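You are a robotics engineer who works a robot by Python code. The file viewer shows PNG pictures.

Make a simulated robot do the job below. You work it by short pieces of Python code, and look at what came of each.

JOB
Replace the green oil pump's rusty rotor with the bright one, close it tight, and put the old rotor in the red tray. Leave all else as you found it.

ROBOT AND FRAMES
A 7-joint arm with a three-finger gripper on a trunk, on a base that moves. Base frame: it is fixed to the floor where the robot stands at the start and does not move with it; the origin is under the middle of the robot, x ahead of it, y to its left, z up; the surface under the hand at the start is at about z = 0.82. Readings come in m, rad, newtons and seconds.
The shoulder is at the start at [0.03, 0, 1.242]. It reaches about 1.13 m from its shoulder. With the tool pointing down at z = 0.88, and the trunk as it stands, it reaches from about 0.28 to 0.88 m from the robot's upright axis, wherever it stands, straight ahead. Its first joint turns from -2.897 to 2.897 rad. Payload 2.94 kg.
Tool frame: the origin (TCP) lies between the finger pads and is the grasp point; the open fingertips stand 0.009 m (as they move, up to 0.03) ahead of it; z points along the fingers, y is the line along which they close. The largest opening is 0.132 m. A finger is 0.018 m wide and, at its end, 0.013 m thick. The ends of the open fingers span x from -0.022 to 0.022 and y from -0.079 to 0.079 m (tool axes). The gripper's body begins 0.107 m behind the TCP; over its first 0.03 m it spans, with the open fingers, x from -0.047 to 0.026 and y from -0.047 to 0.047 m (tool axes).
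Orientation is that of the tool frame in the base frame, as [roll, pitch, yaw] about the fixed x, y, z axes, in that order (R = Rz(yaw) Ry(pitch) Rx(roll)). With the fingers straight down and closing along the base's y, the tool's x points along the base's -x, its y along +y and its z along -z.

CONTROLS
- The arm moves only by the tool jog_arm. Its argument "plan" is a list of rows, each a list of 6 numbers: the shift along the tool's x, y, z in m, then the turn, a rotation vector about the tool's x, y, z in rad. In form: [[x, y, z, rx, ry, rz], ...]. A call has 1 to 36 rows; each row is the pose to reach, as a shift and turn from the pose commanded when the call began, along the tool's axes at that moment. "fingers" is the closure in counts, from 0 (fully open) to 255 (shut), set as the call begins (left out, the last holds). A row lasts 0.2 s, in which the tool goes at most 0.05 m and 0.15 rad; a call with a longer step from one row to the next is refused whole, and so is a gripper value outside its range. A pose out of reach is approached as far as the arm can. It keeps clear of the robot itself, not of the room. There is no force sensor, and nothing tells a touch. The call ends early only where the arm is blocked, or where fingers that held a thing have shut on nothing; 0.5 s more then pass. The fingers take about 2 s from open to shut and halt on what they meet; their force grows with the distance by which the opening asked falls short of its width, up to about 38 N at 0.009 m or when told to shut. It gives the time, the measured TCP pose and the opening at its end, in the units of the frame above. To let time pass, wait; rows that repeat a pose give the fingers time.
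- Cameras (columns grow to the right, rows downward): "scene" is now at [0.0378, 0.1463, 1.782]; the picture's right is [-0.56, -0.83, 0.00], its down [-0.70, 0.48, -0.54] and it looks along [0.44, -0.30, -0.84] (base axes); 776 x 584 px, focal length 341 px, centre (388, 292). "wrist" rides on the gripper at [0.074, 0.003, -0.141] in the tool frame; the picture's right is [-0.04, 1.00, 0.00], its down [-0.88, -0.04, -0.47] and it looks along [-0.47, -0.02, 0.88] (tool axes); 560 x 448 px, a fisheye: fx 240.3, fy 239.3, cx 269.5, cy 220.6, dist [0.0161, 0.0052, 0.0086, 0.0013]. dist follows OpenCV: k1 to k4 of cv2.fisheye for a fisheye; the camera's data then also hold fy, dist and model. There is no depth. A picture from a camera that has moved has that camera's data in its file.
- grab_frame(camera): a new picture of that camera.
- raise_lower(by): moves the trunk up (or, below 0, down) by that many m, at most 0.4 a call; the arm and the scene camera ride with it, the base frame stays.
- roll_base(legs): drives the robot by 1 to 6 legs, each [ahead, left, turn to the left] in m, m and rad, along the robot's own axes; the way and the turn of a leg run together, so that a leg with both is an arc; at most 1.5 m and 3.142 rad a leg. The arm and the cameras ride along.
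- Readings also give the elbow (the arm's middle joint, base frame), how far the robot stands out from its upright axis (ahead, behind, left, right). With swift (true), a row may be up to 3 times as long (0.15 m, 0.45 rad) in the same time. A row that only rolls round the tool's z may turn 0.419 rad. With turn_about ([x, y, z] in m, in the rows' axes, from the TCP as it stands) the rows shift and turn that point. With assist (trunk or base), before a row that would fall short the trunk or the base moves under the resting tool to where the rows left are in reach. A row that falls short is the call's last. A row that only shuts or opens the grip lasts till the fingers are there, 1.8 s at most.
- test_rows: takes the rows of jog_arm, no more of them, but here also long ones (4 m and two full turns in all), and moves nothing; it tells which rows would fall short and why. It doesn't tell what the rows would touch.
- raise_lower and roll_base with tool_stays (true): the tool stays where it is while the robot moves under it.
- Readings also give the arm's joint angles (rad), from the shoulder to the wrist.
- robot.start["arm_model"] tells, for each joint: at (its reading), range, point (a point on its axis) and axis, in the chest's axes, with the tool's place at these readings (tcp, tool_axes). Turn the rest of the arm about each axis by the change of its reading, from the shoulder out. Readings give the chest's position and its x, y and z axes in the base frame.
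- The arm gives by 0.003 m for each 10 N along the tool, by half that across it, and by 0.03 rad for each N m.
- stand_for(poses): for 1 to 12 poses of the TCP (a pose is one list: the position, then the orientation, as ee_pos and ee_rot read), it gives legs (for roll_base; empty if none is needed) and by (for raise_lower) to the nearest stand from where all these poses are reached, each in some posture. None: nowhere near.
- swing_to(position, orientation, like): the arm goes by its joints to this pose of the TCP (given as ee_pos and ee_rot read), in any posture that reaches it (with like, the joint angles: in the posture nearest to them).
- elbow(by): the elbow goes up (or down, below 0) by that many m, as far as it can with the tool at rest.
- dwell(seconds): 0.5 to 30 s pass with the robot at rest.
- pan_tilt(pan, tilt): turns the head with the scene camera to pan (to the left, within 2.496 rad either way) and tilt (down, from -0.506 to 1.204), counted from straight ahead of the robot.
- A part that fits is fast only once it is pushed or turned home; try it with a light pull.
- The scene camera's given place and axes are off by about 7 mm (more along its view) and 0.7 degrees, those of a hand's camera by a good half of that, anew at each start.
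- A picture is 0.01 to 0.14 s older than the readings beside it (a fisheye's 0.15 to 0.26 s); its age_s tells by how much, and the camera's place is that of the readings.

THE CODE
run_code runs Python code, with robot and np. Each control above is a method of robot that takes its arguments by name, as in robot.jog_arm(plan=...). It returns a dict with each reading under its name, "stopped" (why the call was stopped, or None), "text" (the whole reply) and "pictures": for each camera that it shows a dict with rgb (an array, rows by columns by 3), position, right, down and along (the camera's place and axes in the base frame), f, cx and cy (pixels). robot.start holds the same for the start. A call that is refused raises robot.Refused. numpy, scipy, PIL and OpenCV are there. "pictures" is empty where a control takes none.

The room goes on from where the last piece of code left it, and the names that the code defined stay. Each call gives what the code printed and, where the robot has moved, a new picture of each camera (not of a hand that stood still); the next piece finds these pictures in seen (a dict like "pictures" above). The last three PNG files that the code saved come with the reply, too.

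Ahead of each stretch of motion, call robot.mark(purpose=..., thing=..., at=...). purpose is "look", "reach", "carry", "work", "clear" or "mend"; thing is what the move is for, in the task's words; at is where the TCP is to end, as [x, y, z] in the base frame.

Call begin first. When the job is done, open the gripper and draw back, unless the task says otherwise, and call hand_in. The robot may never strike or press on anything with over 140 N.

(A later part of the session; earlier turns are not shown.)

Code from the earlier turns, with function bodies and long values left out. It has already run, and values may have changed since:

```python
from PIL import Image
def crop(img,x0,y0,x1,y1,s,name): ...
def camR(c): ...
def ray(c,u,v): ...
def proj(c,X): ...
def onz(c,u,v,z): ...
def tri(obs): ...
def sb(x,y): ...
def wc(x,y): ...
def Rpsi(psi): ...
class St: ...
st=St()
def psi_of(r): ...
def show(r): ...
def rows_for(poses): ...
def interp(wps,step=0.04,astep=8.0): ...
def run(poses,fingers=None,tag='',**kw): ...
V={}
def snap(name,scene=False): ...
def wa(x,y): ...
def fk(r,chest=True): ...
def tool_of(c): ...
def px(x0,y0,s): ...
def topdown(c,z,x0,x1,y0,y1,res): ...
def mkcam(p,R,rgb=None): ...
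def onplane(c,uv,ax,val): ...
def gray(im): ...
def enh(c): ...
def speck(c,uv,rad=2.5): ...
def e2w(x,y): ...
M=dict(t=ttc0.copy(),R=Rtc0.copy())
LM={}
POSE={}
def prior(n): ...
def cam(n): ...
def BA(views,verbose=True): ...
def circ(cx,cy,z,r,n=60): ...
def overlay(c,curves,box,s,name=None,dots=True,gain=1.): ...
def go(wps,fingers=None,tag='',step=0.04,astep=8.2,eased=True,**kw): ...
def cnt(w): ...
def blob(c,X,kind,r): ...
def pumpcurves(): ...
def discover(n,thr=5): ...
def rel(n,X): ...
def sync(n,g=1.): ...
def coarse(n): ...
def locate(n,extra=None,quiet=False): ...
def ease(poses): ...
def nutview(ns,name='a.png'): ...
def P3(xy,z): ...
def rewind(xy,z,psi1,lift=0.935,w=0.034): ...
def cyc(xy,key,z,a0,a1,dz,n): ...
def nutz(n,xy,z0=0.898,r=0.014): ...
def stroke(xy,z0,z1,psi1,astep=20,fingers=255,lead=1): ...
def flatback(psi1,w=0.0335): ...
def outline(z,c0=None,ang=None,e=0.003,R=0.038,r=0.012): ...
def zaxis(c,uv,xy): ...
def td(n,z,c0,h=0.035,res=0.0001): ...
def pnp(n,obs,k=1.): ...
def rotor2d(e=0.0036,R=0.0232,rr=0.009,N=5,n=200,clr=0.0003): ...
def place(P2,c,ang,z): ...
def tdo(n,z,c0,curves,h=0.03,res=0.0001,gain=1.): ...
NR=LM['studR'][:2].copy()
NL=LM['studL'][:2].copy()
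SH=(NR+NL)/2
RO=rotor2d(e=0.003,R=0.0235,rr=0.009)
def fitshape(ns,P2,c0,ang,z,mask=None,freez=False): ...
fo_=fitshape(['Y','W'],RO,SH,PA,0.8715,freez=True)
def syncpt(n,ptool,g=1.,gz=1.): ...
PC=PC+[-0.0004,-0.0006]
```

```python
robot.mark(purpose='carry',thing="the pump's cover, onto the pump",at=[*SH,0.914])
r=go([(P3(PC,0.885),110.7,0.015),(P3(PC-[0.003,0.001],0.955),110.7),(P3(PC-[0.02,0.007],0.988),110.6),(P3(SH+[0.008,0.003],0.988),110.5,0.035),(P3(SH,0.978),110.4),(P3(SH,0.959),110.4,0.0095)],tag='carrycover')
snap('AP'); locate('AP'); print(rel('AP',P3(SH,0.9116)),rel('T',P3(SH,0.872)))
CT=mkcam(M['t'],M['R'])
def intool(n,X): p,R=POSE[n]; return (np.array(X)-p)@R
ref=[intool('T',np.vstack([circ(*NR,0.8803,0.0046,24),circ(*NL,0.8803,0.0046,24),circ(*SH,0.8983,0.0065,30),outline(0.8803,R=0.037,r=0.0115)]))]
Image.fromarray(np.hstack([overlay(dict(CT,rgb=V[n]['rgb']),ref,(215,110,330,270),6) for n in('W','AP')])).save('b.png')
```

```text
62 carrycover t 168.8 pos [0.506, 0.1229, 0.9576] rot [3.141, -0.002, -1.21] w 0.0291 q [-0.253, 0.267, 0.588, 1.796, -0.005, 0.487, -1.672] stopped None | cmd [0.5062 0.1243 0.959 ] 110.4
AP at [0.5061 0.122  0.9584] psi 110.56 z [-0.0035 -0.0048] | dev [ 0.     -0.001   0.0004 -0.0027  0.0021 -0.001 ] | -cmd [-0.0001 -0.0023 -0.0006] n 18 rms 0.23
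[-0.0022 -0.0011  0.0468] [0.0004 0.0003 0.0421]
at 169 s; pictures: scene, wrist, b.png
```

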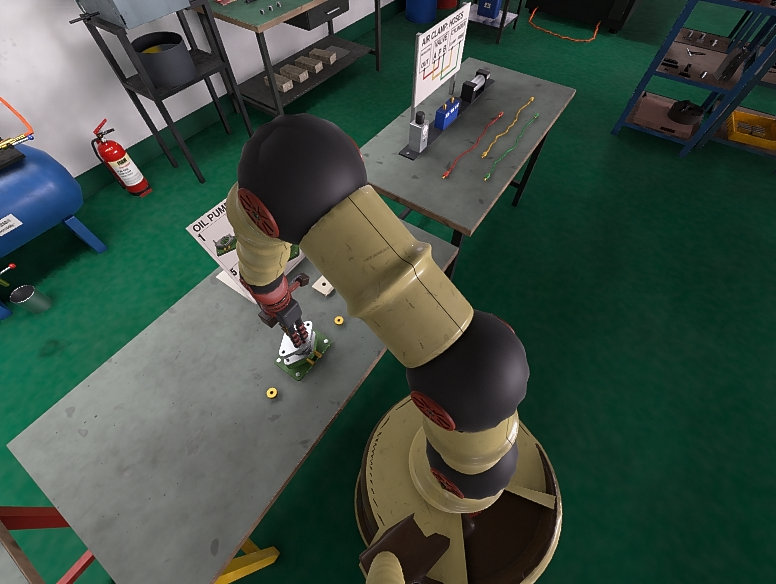

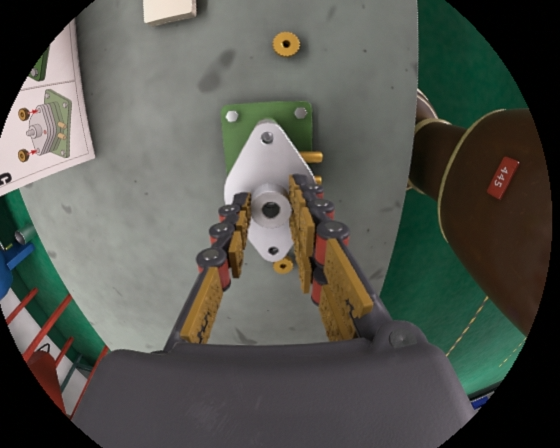

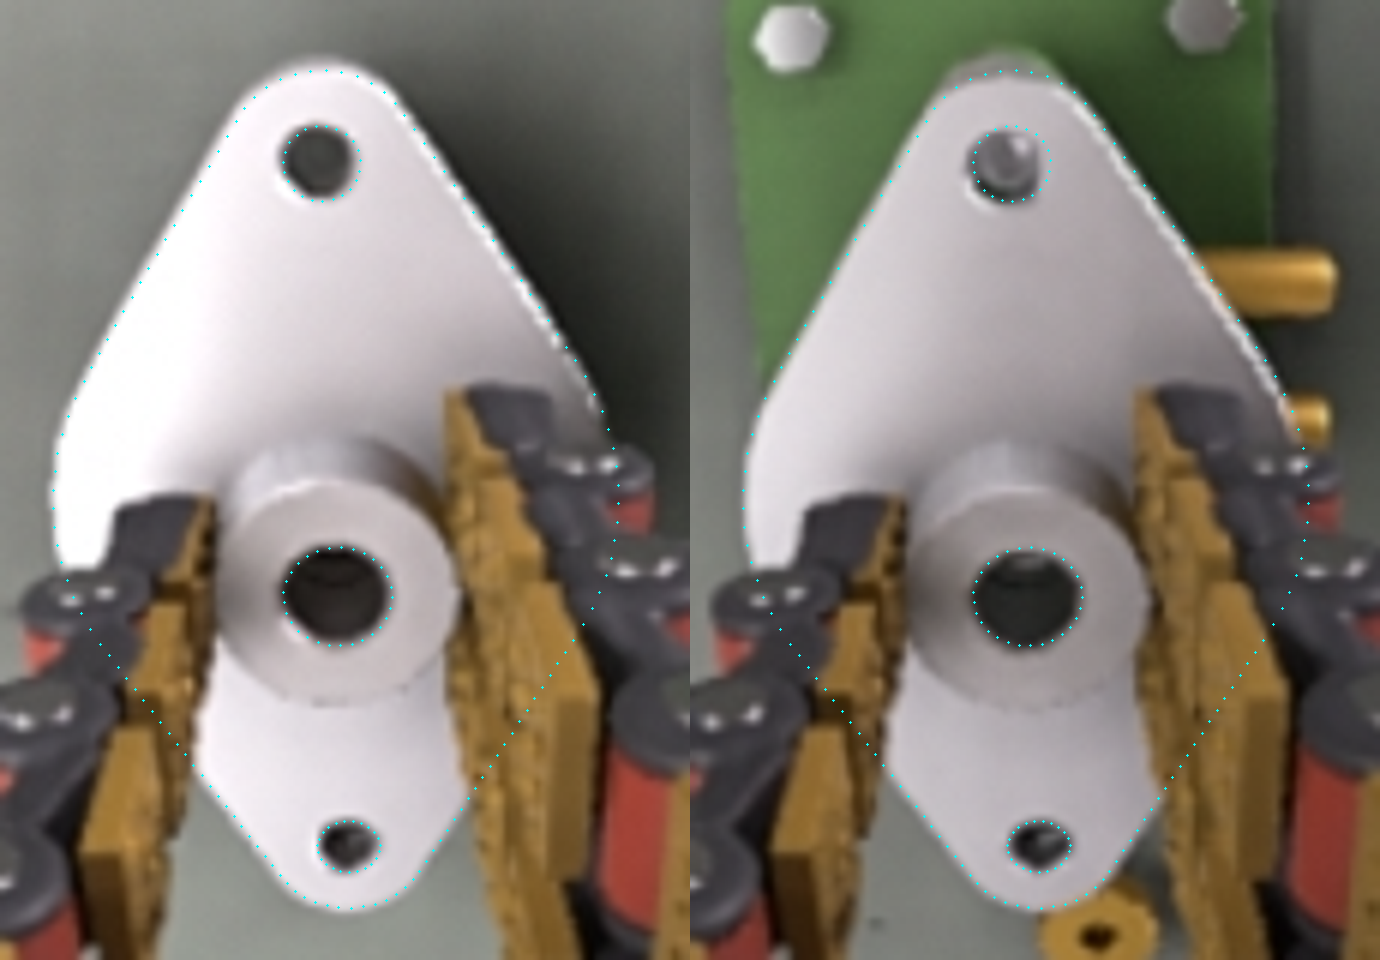

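```python
st.p=st.p-[0.0,0.0017,0]
r=go([(P3(SH,0.9565),110.4,0.003)],tag='align')
snap('AQ'); locate('AQ'); e=rel('AQ',P3(SH,0.9116)); print(e)
Image.fromarray(np.hstack([overlay(cam(n),[np.vstack([circ(*NR,0.8936,0.0035,20),circ(*SH,0.9116,0.0055,24)])],(235,115,305,230),8) for n in('AP','AQ')])).save('b.png')
```

```text
63 align t 169.7 pos [0.5061, 0.1264, 0.9559] rot [3.141, -0.002, -1.21] w 0.0291 q [-0.258, 0.272, 0.59, 1.792, -0.003, 0.485, -1.669] stopped None | cmd [0.5062 0.1243 0.9565] 110.4
AQ at [0.506  0.1256 0.9559] psi 110.56 z [-0.0029 -0.005 ] | dev [ 0.0003 -0.0004 -0.0006 -0.0032  0.0016 -0.0007] | -cmd [-0.0002  0.0013 -0.0006] n 18 rms 0.23
[0.0011 0.0001 0.0443]
at 170 s; pictures: scene, wrist, b.png
```

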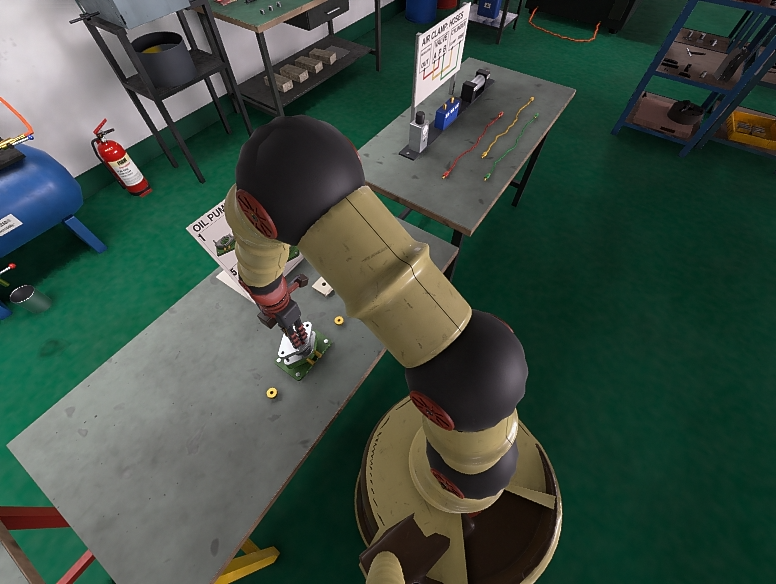

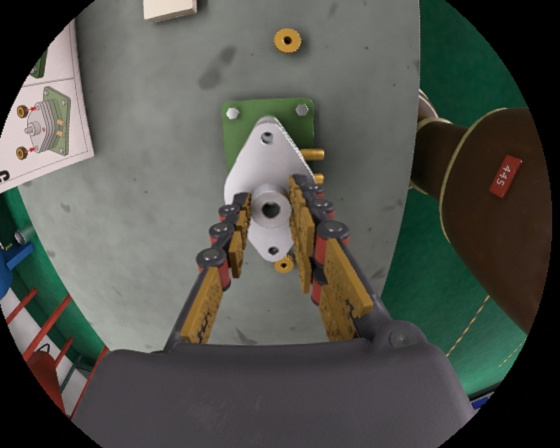

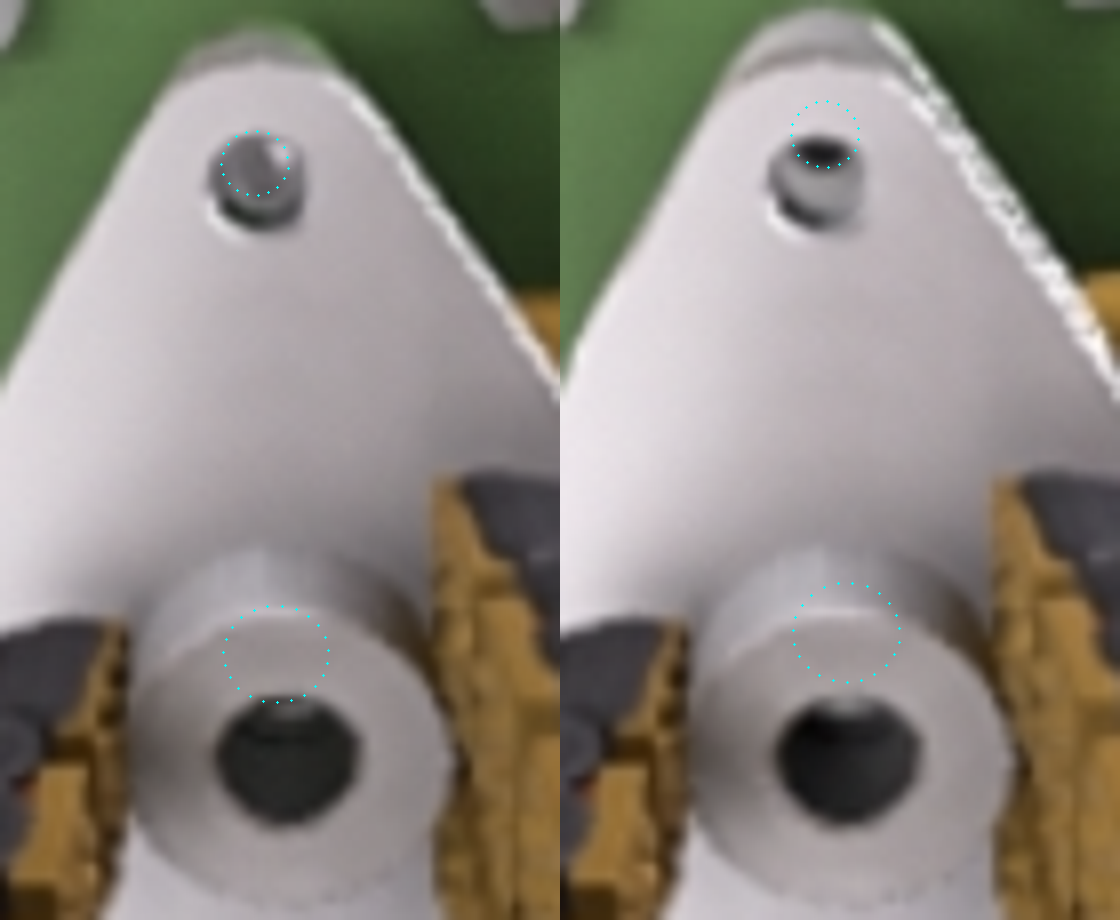

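```python
r=go([(P3(SH,0.9535),110.4,0.003),(P3(SH+[0.0001,-0.0003],0.948),110.4,0.002)],tag='onshaft')
snap('AR'); locate('AR'); e=rel('AR',P3(SH,0.9)); print(e)
Image.fromarray(np.hstack([overlay(cam(n),[np.vstack([circ(*NR,0.8936,0.0035,20),circ(*SH,0.9116,0.0055,24)])],(235,115,305,265),7) for n in('AQ','AR')])).save('b.png')
```

```text
64 onshaft t 171.0 pos [0.5074, 0.1263, 0.9473] rot [3.141, -0.002, -1.21] w 0.0291 q [-0.258, 0.286, 0.597, 1.785, -0.005, 0.469, -1.669] stopped None | cmd [0.5063 0.124  0.948 ] 110.4
AR at [0.5065 0.1253 0.9476] psi 110.59 z [-0.0029 -0.0048] | dev [-0.0008 -0.001   0.0002 -0.0024  0.0017 -0.0004] | -cmd [ 0.0002  0.0012 -0.0004] n 19 rms 0.1
[0.0006 0.0004 0.0476]
at 171 s; pictures: scene, wrist, b.png
```

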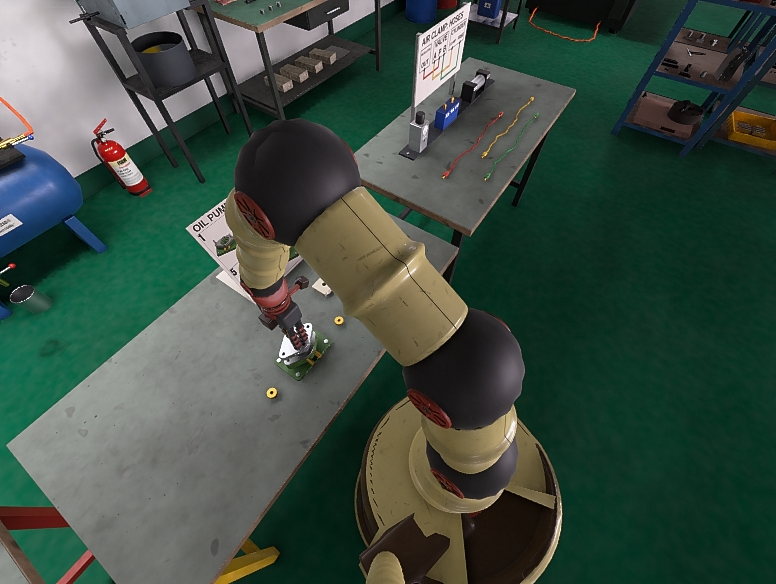

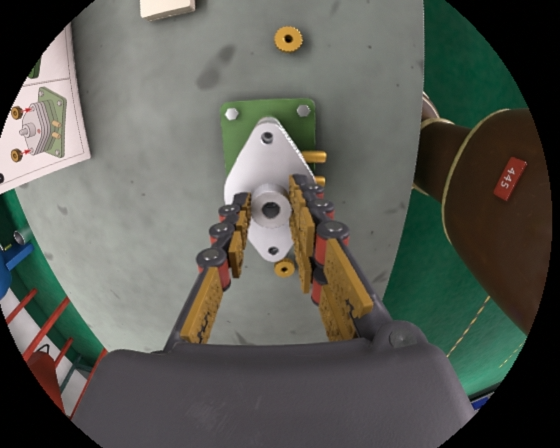

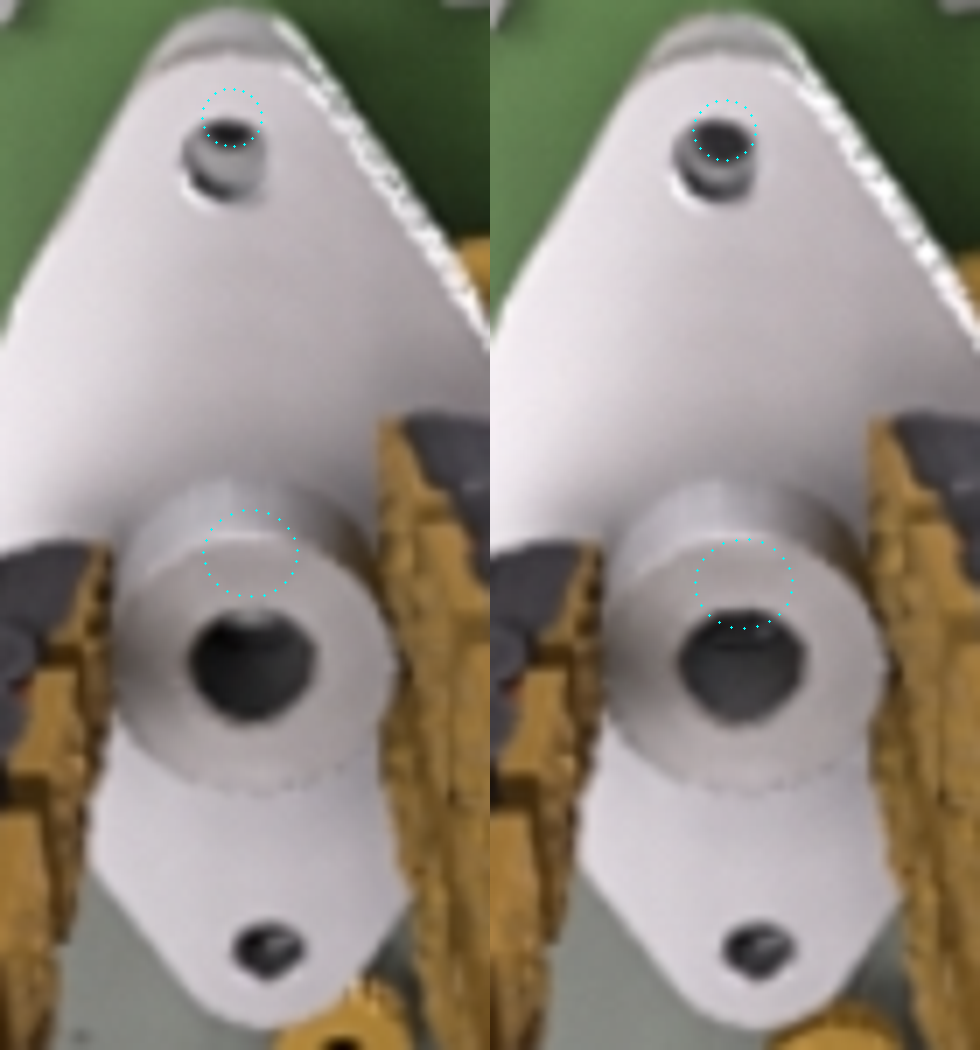

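```python
xy=SH+[0.0001,-0.0007]
ok=True
for n,z,s in (('AS',0.9395,0.003),('AT',0.919,0.005)):
    wp=[(P3(xy,z),110.4,s)] if n=='AS' else [(P3(xy,0.926),110.4,s),(P3(xy,z),110.4,0.003)]
    r=go(wp,tag='lower'); snap(n); locate(n); print(rel(n,P3(SH,0.88)))
    if r['stopped'] or POSE[n][0][2]-z>0.0017: ok=False; break
if ok:
    robot.mark(purpose='work',thing="press the cover home",at=[*SH,0.914])
    r=go([(P3(xy,0.9105),110.4,0.003)],tag='home'); n='AU'; snap(n); locate(n); print(rel(n,P3(SH,0.88)))
Image.fromarray(np.hstack([overlay(cam(k),[np.vstack([circ(*NR,0.8936,0.0035,20),circ(*SH,0.9116,0.0055,24)]),outline(0.8803,R=0.037,r=0.0115)],(215,110,330,270),6) for k in('T',n)])).save('b.png')
```

```text
65 lower t 172.1 pos [0.507, 0.1254, 0.9399] rot [3.141, -0.002, -1.211] w 0.0291 q [-0.257, 0.298, 0.602, 1.778, -0.005, 0.457, -1.669] stopped None | cmd [0.5063 0.1236 0.9395] 110.4
AS at [0.5073 0.1244 0.9402] psi 110.52 z [-0.0043 -0.0049] | dev [ 0.0003 -0.0008 -0.0002 -0.0022  0.0034 -0.0002] | -cmd [0.001  0.0008 0.0007] n 20 rms 0.1
[-0.0005  0.0007  0.0602]
66 lower t 173.8 pos [0.5074, 0.125, 0.9175] rot [3.141, 0.0, -1.21] w 0.0291 q [-0.253, 0.335, 0.621, 1.761, 0.003, 0.421, -1.681] stopped None | cmd [0.5063 0.1236 0.919 ] 110.4
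AT at [0.5069 0.1242 0.9188] psi 110.55 z [-0.0044 -0.0038] | dev [ 0.0001 -0.0009  0.0013 -0.0041  0.0024 -0.0004] | -cmd [ 0.0006  0.0006 -0.0002] n 21 rms 0.14
[-0.0004  0.0004  0.0388]
67 home t 174.9 pos [0.507, 0.1259, 0.914] rot [-3.14, 0.0, -1.211] w 0.0291 q [-0.255, 0.36, 0.597, 1.773, 0.0, 0.407, -1.674] stopped None | cmd [0.5063 0.1236 0.9105] 110.4
AU at [0.5069 0.1241 0.9145] psi 110.5 z [-0.0005 -0.0012] | dev [-0.0005 -0.0017 -0.0001 -0.0015  0.0009 -0.0001] | -cmd [0.0006 0.0005 0.004 ] n 21 rms 0.11
[-0.0005  0.0005  0.0345]
at 175 s; pictures: scene, wrist, b.png
```

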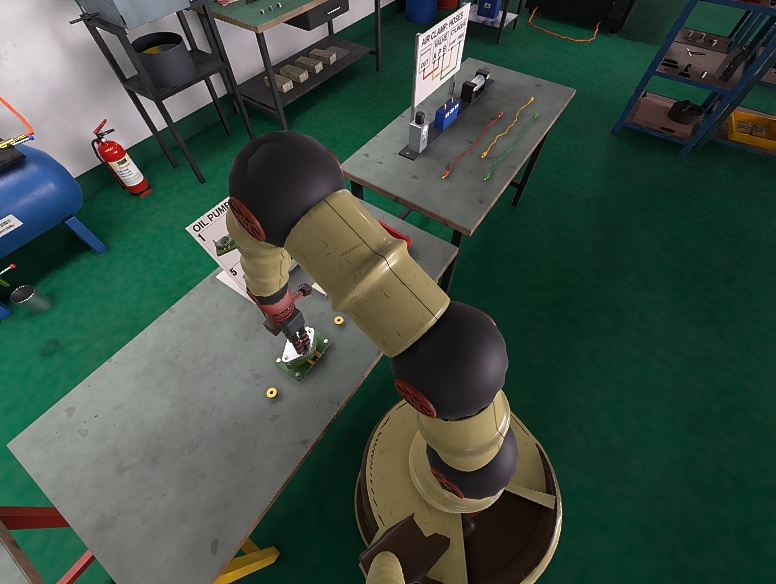

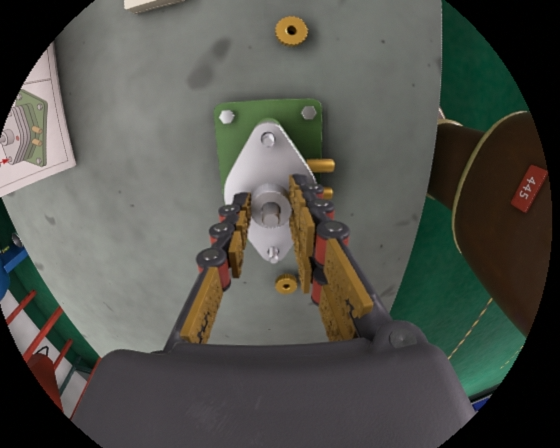

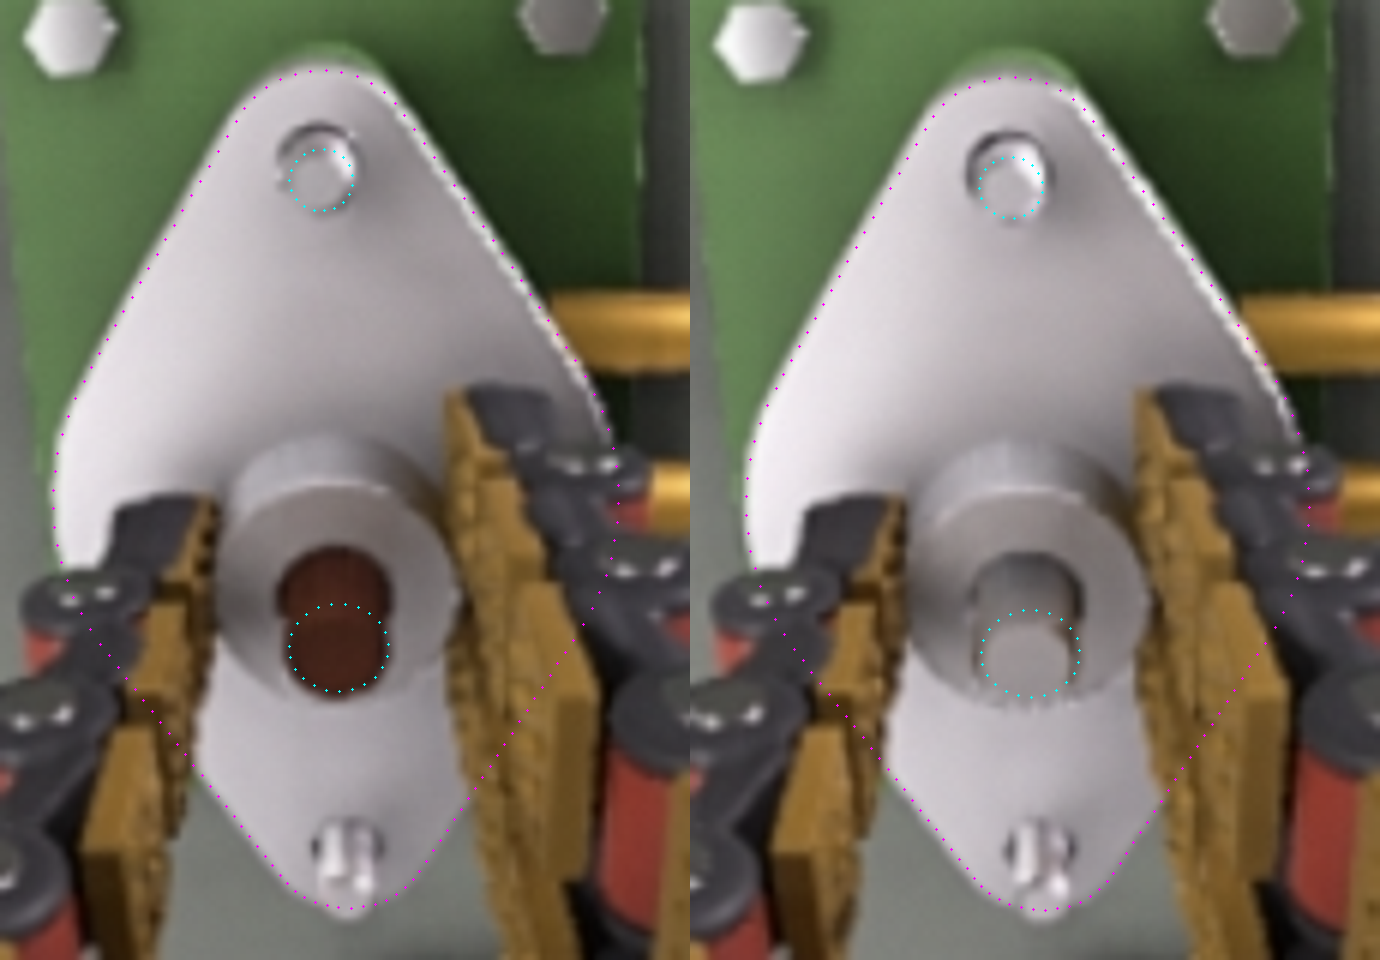

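```python
CI=circ(0,0,0,0.0138,81)[:-1,:2]
fR=fitshape(['AU','AM','W','O','AO'],CI,POSE['M'][0][:2].copy(),0,0.834,freez=True); print(fR)
fL=fitshape(['AU','AM','Y','AT'],CI,POSE['R'][0][:2].copy(),0,fR[2]); print(fL)
PR=fR[0].copy(); PL=fL[0].copy()
robot.mark(purpose='clear',thing="the pump's cover",at=[*SH,0.955])
r=run([(P3(xy,0.9145),110.4)]*3+[(P3(xy,0.925),110.4),(P3(xy,0.955),111)],fingers=cnt(0.04),tag='release')
snap('AV'); locate('AV')
robot.mark(purpose='reach',thing="the left nut",at=[*PL,0.852])
r=go([(P3(SH+[-0.008,0.015],0.962),119),(P3(PL+[0.005,-0.01],0.952),140),(P3(PL,0.915),148),(P3(PL,0.88),150)],tag='toNutL')
snap('AW'); locate('AW')
fL=fitshape(['AW','AU','AM'],CI,PL,0,fR[2],freez=True); print(fL, fitshape(['AW'],CI,PL,0,fR[2]))
Image.fromarray(np.hstack([tdo(n,f[2],f[0],[place(CI,*f),[[*f[0],0]]],h=0.02) for n,f in(('AW',fL),('AU',fL),('AU',fR),('AO',fR))])).save('a.png')
```

```text
(array([ 0.5343, -0.0167]), np.float64(-2.6022408715338328), np.float64(0.8326539758792006))
(array([0.4446, 0.2487]), np.float64(-1.282364466471148), np.float64(0.8326539758792006))
68 release t 177.0 pos [0.5047, 0.1234, 0.9546] rot [3.137, -0.003, -1.205] w 0.0398 q [-0.255, 0.29, 0.567, 1.806, -0.003, 0.476, -1.679] stopped None | cmd [0.5063 0.1236 0.955 ] 111
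AV at [0.5064 0.1236 0.9543] psi 110.98 z [-0.0031 -0.0044] | dev [ 0.0011 -0.0003 -0.0001 -0.0011  0.      0.0015] | -cmd [ 0.0001 -0.     -0.0007] n 20 rms 0.09
69 toNutL t 179.7 pos [0.4472, 0.2506, 0.8795] rot [3.14, -0.001, -0.526] w 0.0398 q [-0.541, 0.405, 0.641, 1.754, -0.005, 0.337, -2.068] stopped None | cmd [0.4446 0.2487 0.88  ] 150.0
AW at [0.4459 0.2485 0.8785] psi 149.76 z [ 0.0007 -0.0029] | dev [-0.001  -0.0014 -0.0008 -0.0017 -0.0006  0.    ] | -cmd [ 0.0013 -0.0002 -0.0015] n 9 rms 0.24
(array([0.4445, 0.2485]), np.float64(2.201174832251284), np.float64(0.8328834495354236)) (array([0.4443, 0.2485]), np.float64(2.1404269541412067), np.float64(0.8326539758792006))
at 180 s; pictures: scene, wrist, a.png
```

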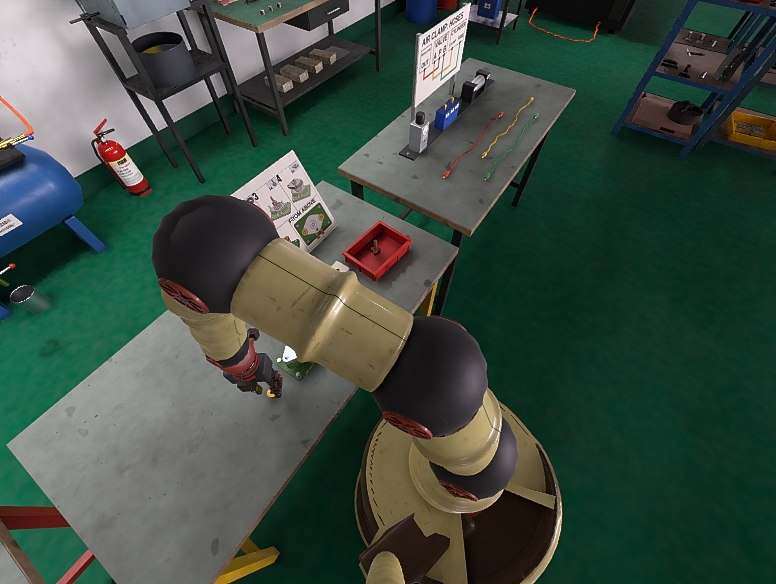

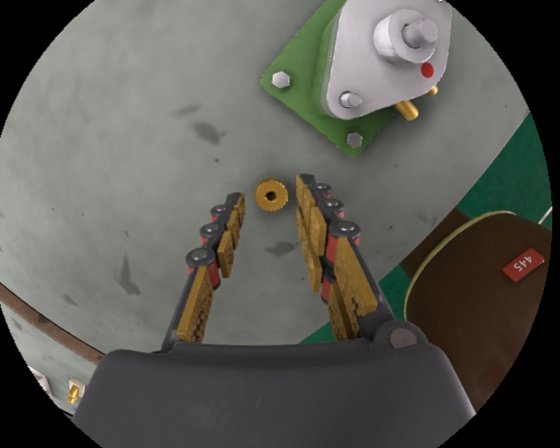

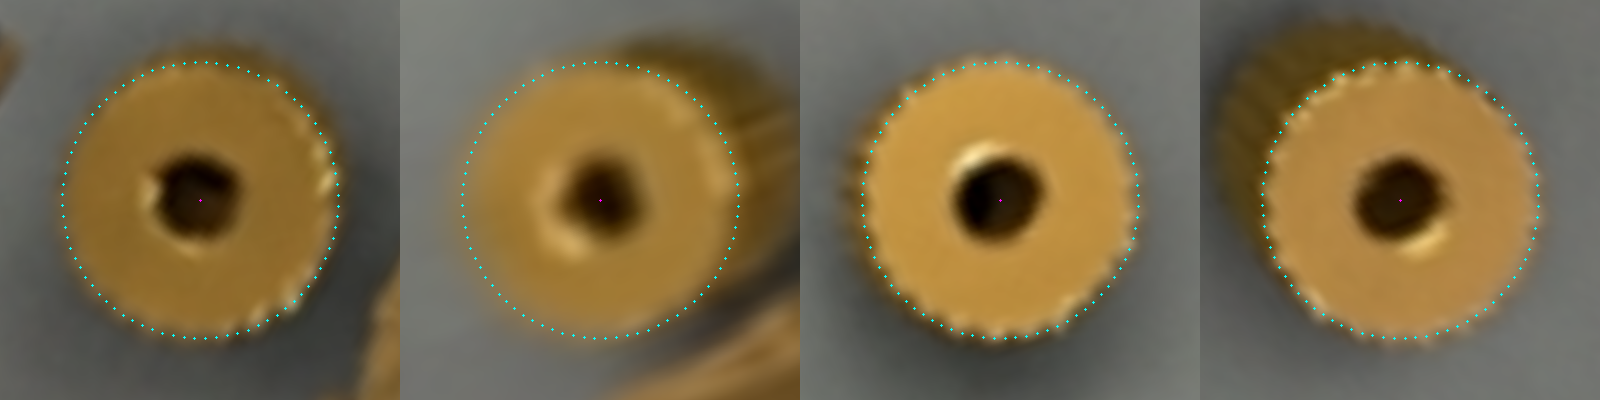

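```python
PL=np.array([0.4446,0.2486]); sync('AW',0.6)
r=go([(P3(PL,0.8525),150)],step=0.0105,fingers=cnt(0.036),tag='down')
snap('AXa'); locate('AXa'); print(rel('AXa',P3(PL,0.833)))
sync('AXa',0.4)
r=run([(P3(PL,0.8525),150)]*4,fingers=255,tag='grip')
snap('AX'); locate('AX'); f=fitshape(['AX'],CI,PL,0,0.833); print(f,rel('AX',P3(f[0],0.833)),rel('AX',P3(f[0],0.8176)))
nutview(['O','AXa','AX'])
Image.fromarray(tdo('AX',f[2],f[0],[place(CI,*f),circ(*f[0],0,0.0045,20)],h=0.02,res=0.00005)).save('b.png')
```

```text
70 down t 181.0 pos [0.4438, 0.2503, 0.8526] rot [3.14, -0.001, -0.526] w 0.0364 q [-0.543, 0.452, 0.661, 1.728, -0.007, 0.297, -2.065] stopped None | cmd [0.4446 0.2486 0.8525] 150.0
AXa at [0.4448 0.2503 0.8521] psi 149.81 z [ 0.0003 -0.0065] | dev [ 0.0016  0.0009 -0.0005 -0.0028 -0.0011  0.0008] | -cmd [ 0.0002  0.0017 -0.0004] n 9 rms 0.3
[0.0006 0.0015 0.0192]
71 grip t 182.8 pos [0.4442, 0.2503, 0.8529] rot [3.138, -0.001, -0.526] w 0.0266 q [-0.543, 0.452, 0.661, 1.726, -0.007, 0.298, -2.063] stopped None | cmd [0.4446 0.2486 0.8525] 150
AX at [0.445  0.2496 0.8526] psi 149.75 z [-0.0006 -0.0063] | dev [ 0.0014  0.0001 -0.0003 -0.0013 -0.0012 -0.0002] | -cmd [0.0004 0.001  0.0001] n 7 rms 0.31
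(array([0.445 , 0.2497]), np.float64(5.146715798890787), 0.833) [-0.0001 -0.0003  0.0196] [-0.0002 -0.0004  0.035 ]
at 183 s; pictures: scene, wrist, a.png, b.png
```

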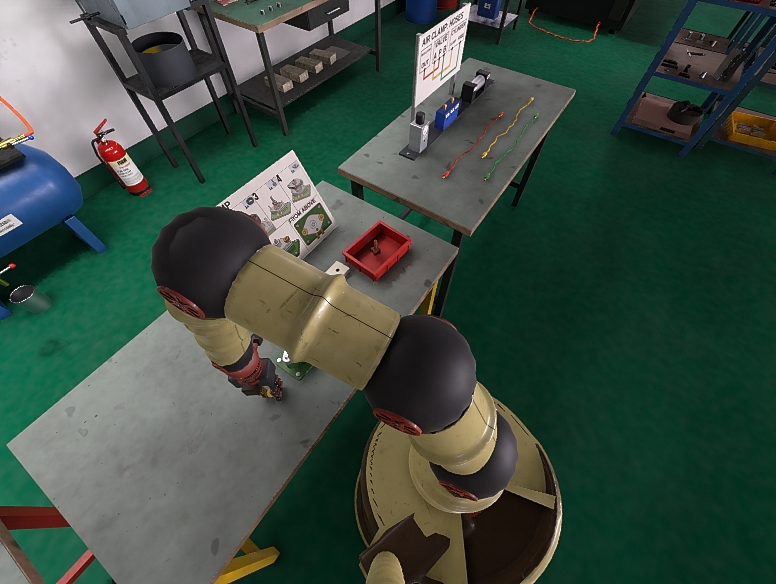

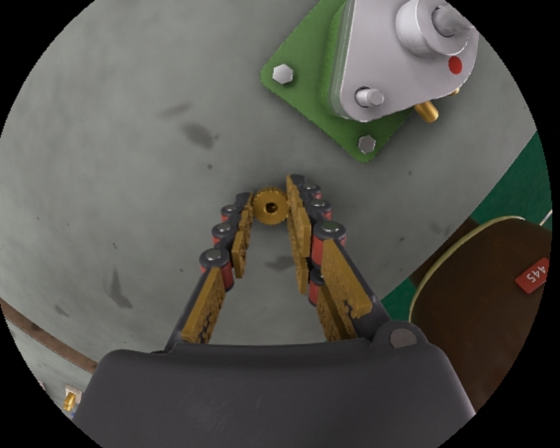

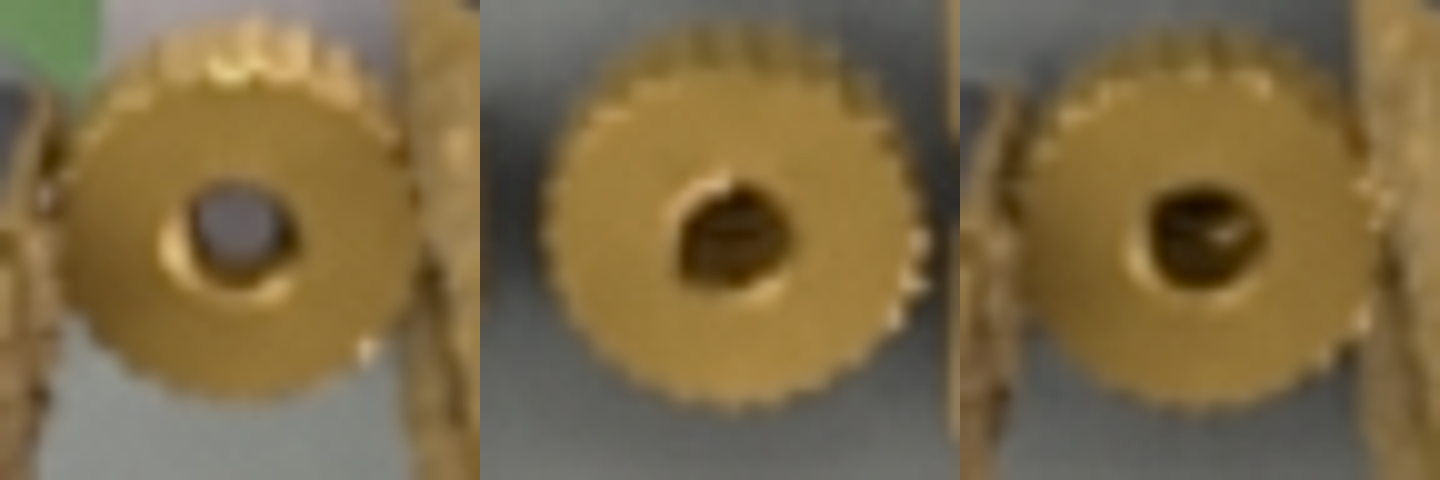

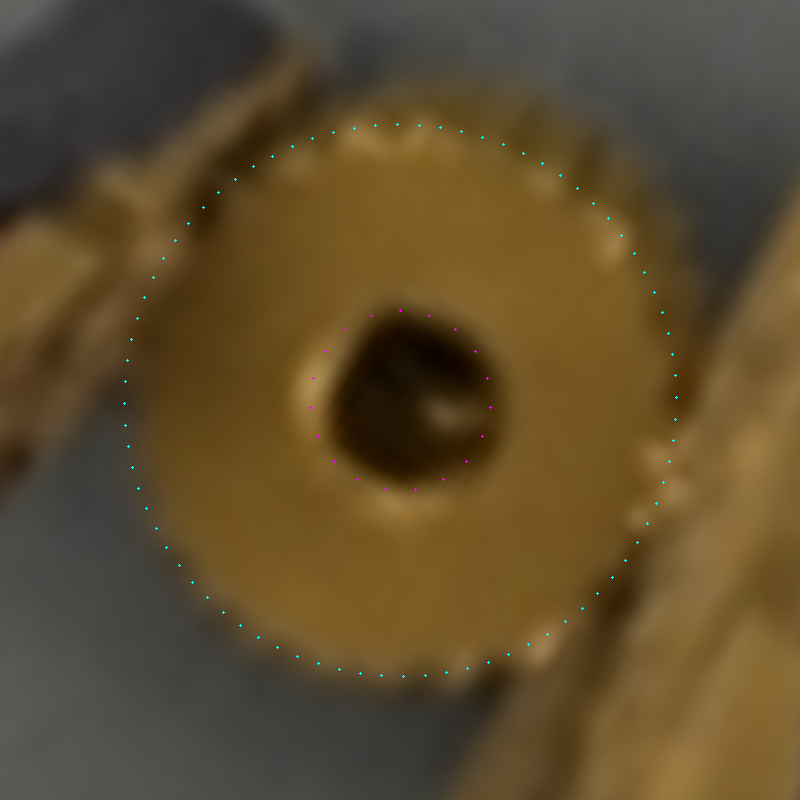

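```python
robot.mark(purpose='carry',thing="the left nut, onto its stud",at=[*NL,0.92])
r=go([(P3(PL,0.87),150),(P3(PL+[0.004,-0.007],0.935),150),(P3(NL+[-0.01,0.018],0.952),150,0.035),(P3(NL,0.945),150),(P3(NL,0.934),150,0.011)],tag='carryL')
snap('AY'); locate('AY'); print(rel('AY',LM['studL']))
locate('O'); print(rel('O',LM['studL']))
nutview(['O','AX','AY'])
_=overlay(cam('AY'),pumpcurves()[1:],(215,45,395,240),5,'b.png')
```

```text
72 carryL t 184.9 pos [0.4879, 0.1725, 0.9329] rot [3.138, -0.001, -0.526] w 0.0266 q [-0.36, 0.309, 0.6, 1.792, -0.007, 0.436, -2.25] stopped None | cmd [0.4887 0.1702 0.934 ] 150.0
AY at [0.4886 0.1718 0.9336] psi 149.75 z [-0.0012 -0.0065] | dev [ 0.0008  0.0001  0.0003 -0.0031 -0.     -0.0003] | -cmd [-0.0002  0.0016 -0.0004] n 18 rms 0.17
[0.0008 0.001  0.0401]
O at [0.4884 0.1704 0.9155] psi 149.87 z [0.0001 0.0047] | dev [ 0.0002 -0.0004  0.0004  0.0001 -0.0009 -0.0001] | -cmd [-0.0009  0.0011 -0.0007] n 19 rms 0.26
[0.0004 0.0001 0.0219]
at 185 s; pictures: scene, wrist, a.png, b.png
```

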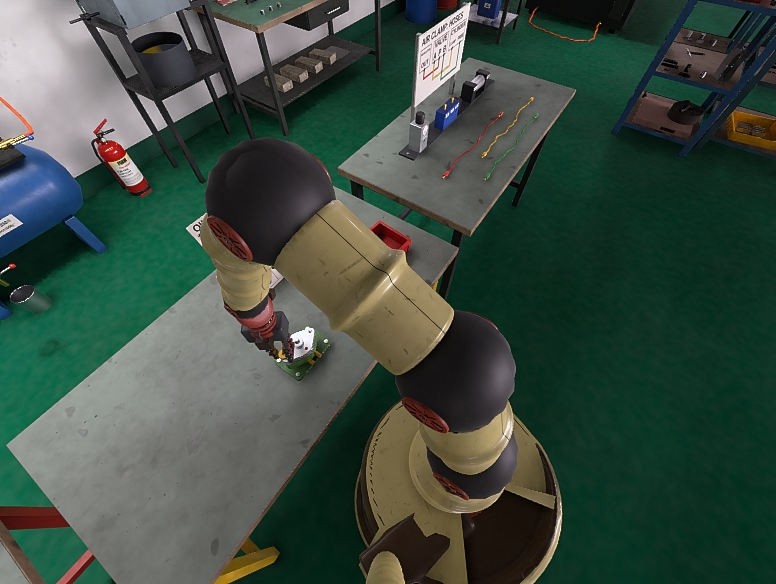

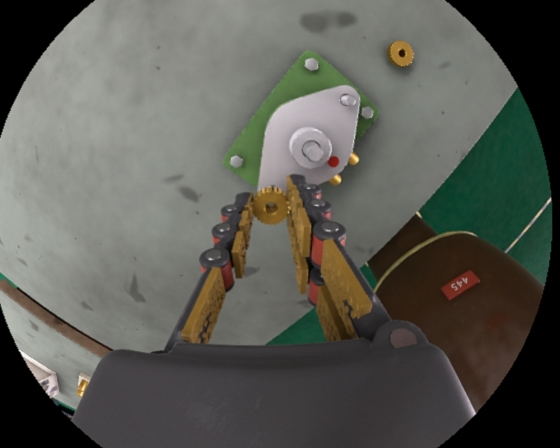

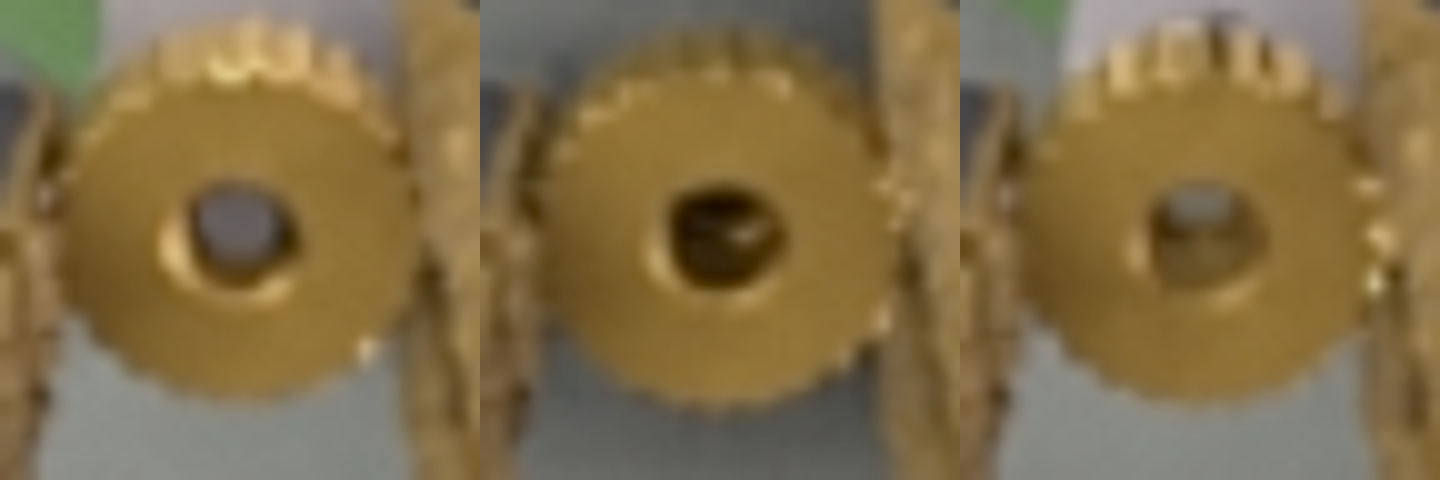

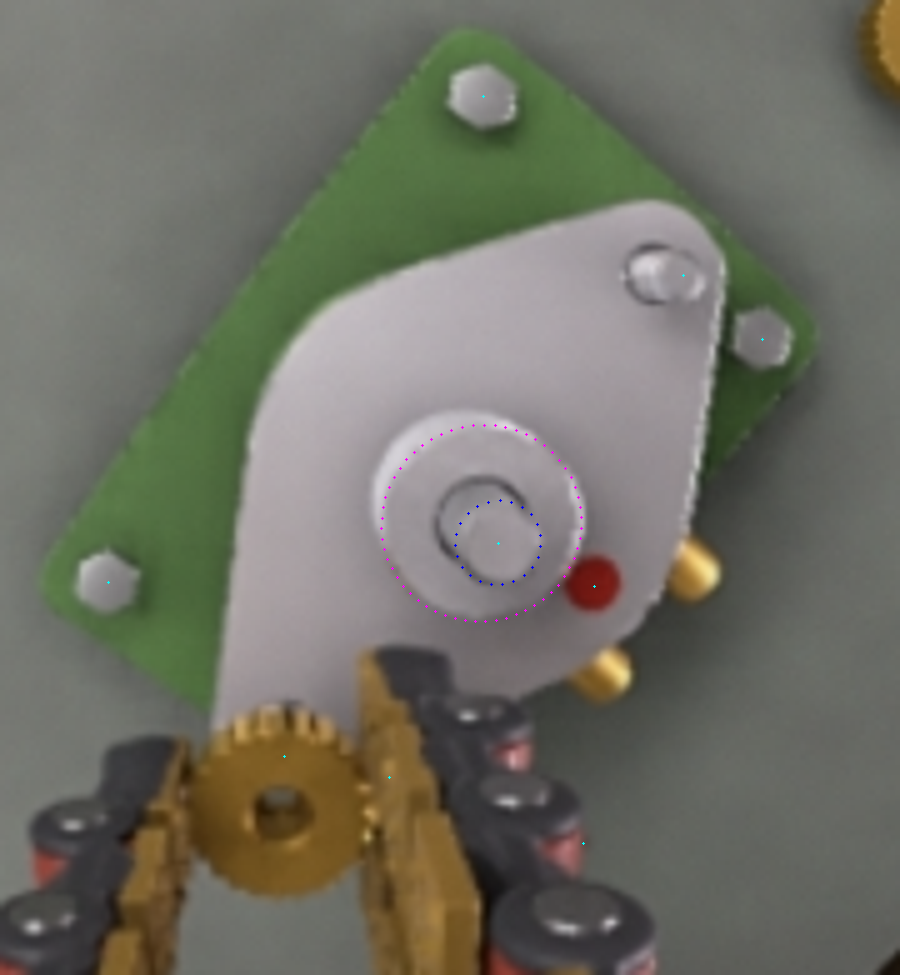

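```python
st.p=st.p-[0,-0.0007,0]
r=go([(P3(NL,0.931),150,0.004),(P3(NL,0.9245),150,0.0025)],tag='onstud')
snap('AZ'); locate('AZ'); print(rel('AZ',LM['studL']),nutz('AZ',NL,0.905))
nutview(['AY','AZ'])
```

```text
73 onstud t 186.1 pos [0.4897, 0.1708, 0.9236] rot [3.138, -0.001, -0.526] w 0.0266 q [-0.356, 0.325, 0.607, 1.784, -0.007, 0.424, -2.251] stopped None | cmd [0.4887 0.1702 0.9245] 150.0
AZ at [0.4888 0.1702 0.9257] psi 149.74 z [-0.0015 -0.0054] | dev [-0.0003 -0.0003  0.0012 -0.0004 -0.0004 -0.0003] | -cmd [ 0.0001 -0.      0.0012] n 19 rms 0.14
[-0.0001 -0.0002  0.0322] (0.9052, 29)
at 186 s; pictures: scene, wrist, a.png
```

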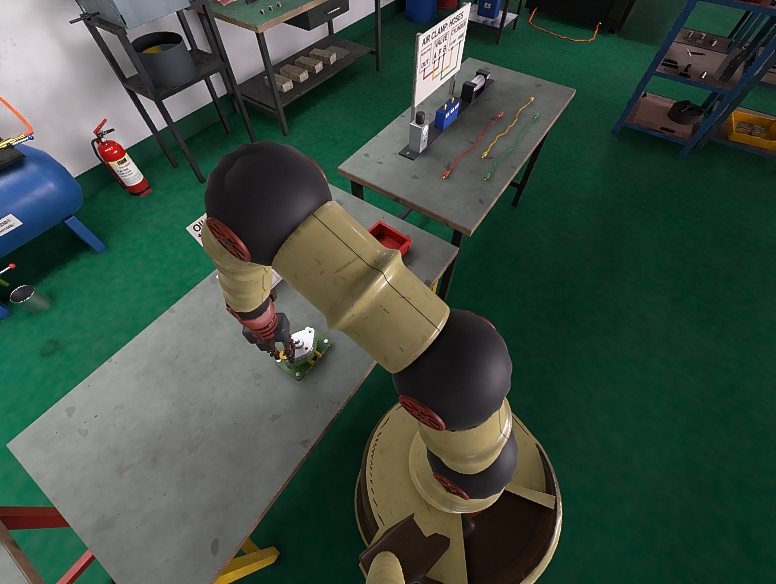

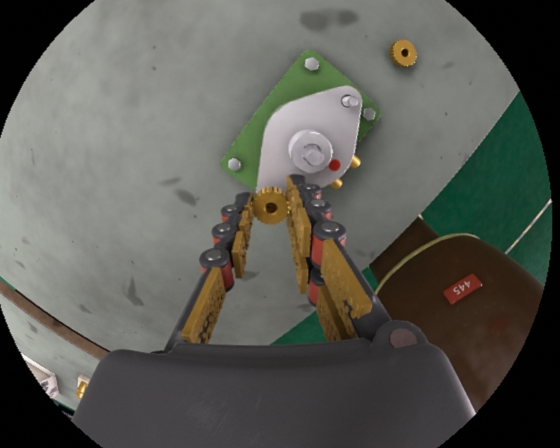

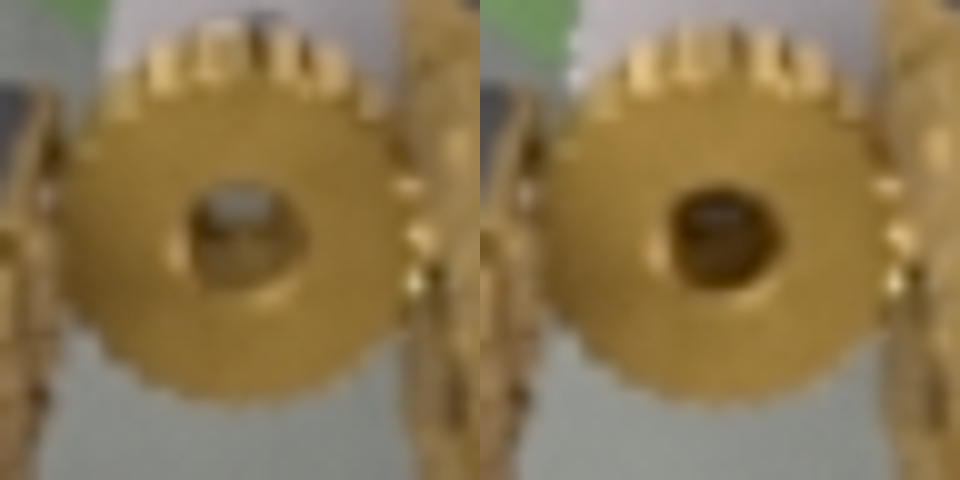

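```python
r=go([(P3(NL,0.9182),150,0.0032)],tag='tothread')
snap('BA'); locate('BA'); print(rel('BA',LM['studL']),nutz('BA',NL,0.901))
if POSE['BA'][0][2]<0.9225:
    robot.mark(purpose='work',thing="screw the left nut tight",at=[*NL,0.915])
    r=go([(P3(NL,0.9175),-106)],astep=16,tag='screw')
    snap('BB'); locate('BB'); print(rel('BB',LM['studL']),nutz('BB',NL,0.9))
    nutview(['AZ','BA','BB'])
for n in ['Oa','O','P0','P0a','P3','P4a']: locate(n,quiet=True); print(n,nutz(n,NL,0.897))
```

```text
74 tothread t 187.0 pos [0.4885, 0.1715, 0.9214] rot [3.138, 0.001, -0.526] w 0.0266 q [-0.354, 0.337, 0.609, 1.775, -0.002, 0.419, -2.258] stopped None | cmd [0.4887 0.1702 0.9182] 150.0
BA at [0.4892 0.1703 0.9204] psi 149.75 z [-0.0017 -0.0038] | dev [ 0.0004 -0.0014 -0.0008 -0.0009 -0.0004 -0.0007] | -cmd [0.0005 0.0001 0.0022] n 19 rms 0.08
[-0.0004  0.0002  0.0269] (0.8996, 29)
75 screw t 191.0 pos [0.4895, 0.1703, 0.9201] rot [3.137, 0.001, 1.297] w 0.0266 q [-0.354, 0.325, 0.632, 1.766, 0.0, 0.415, 2.197] stopped None | cmd [0.4887 0.1702 0.9175] -106.0
BB at [0.4892 0.1705 0.9196] psi -105.68 z [ 0.     -0.0002] | dev [-0.0001  0.0004 -0.0002  0.0028  0.0032  0.0006] | -cmd [0.0005 0.0003 0.0021] n 14 rms 0.18
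[-0.0004 -0.0003  0.026 ] (0.8987, 26)
Oa (0.8948, 29)
O (0.8955, 29)
P0 (0.8963, 29)
P0a (0.8957, 29)
P3 (0.8988, 29)
P4a (0.8992, 29)
at 191 s; pictures: scene, wrist, a.png
```

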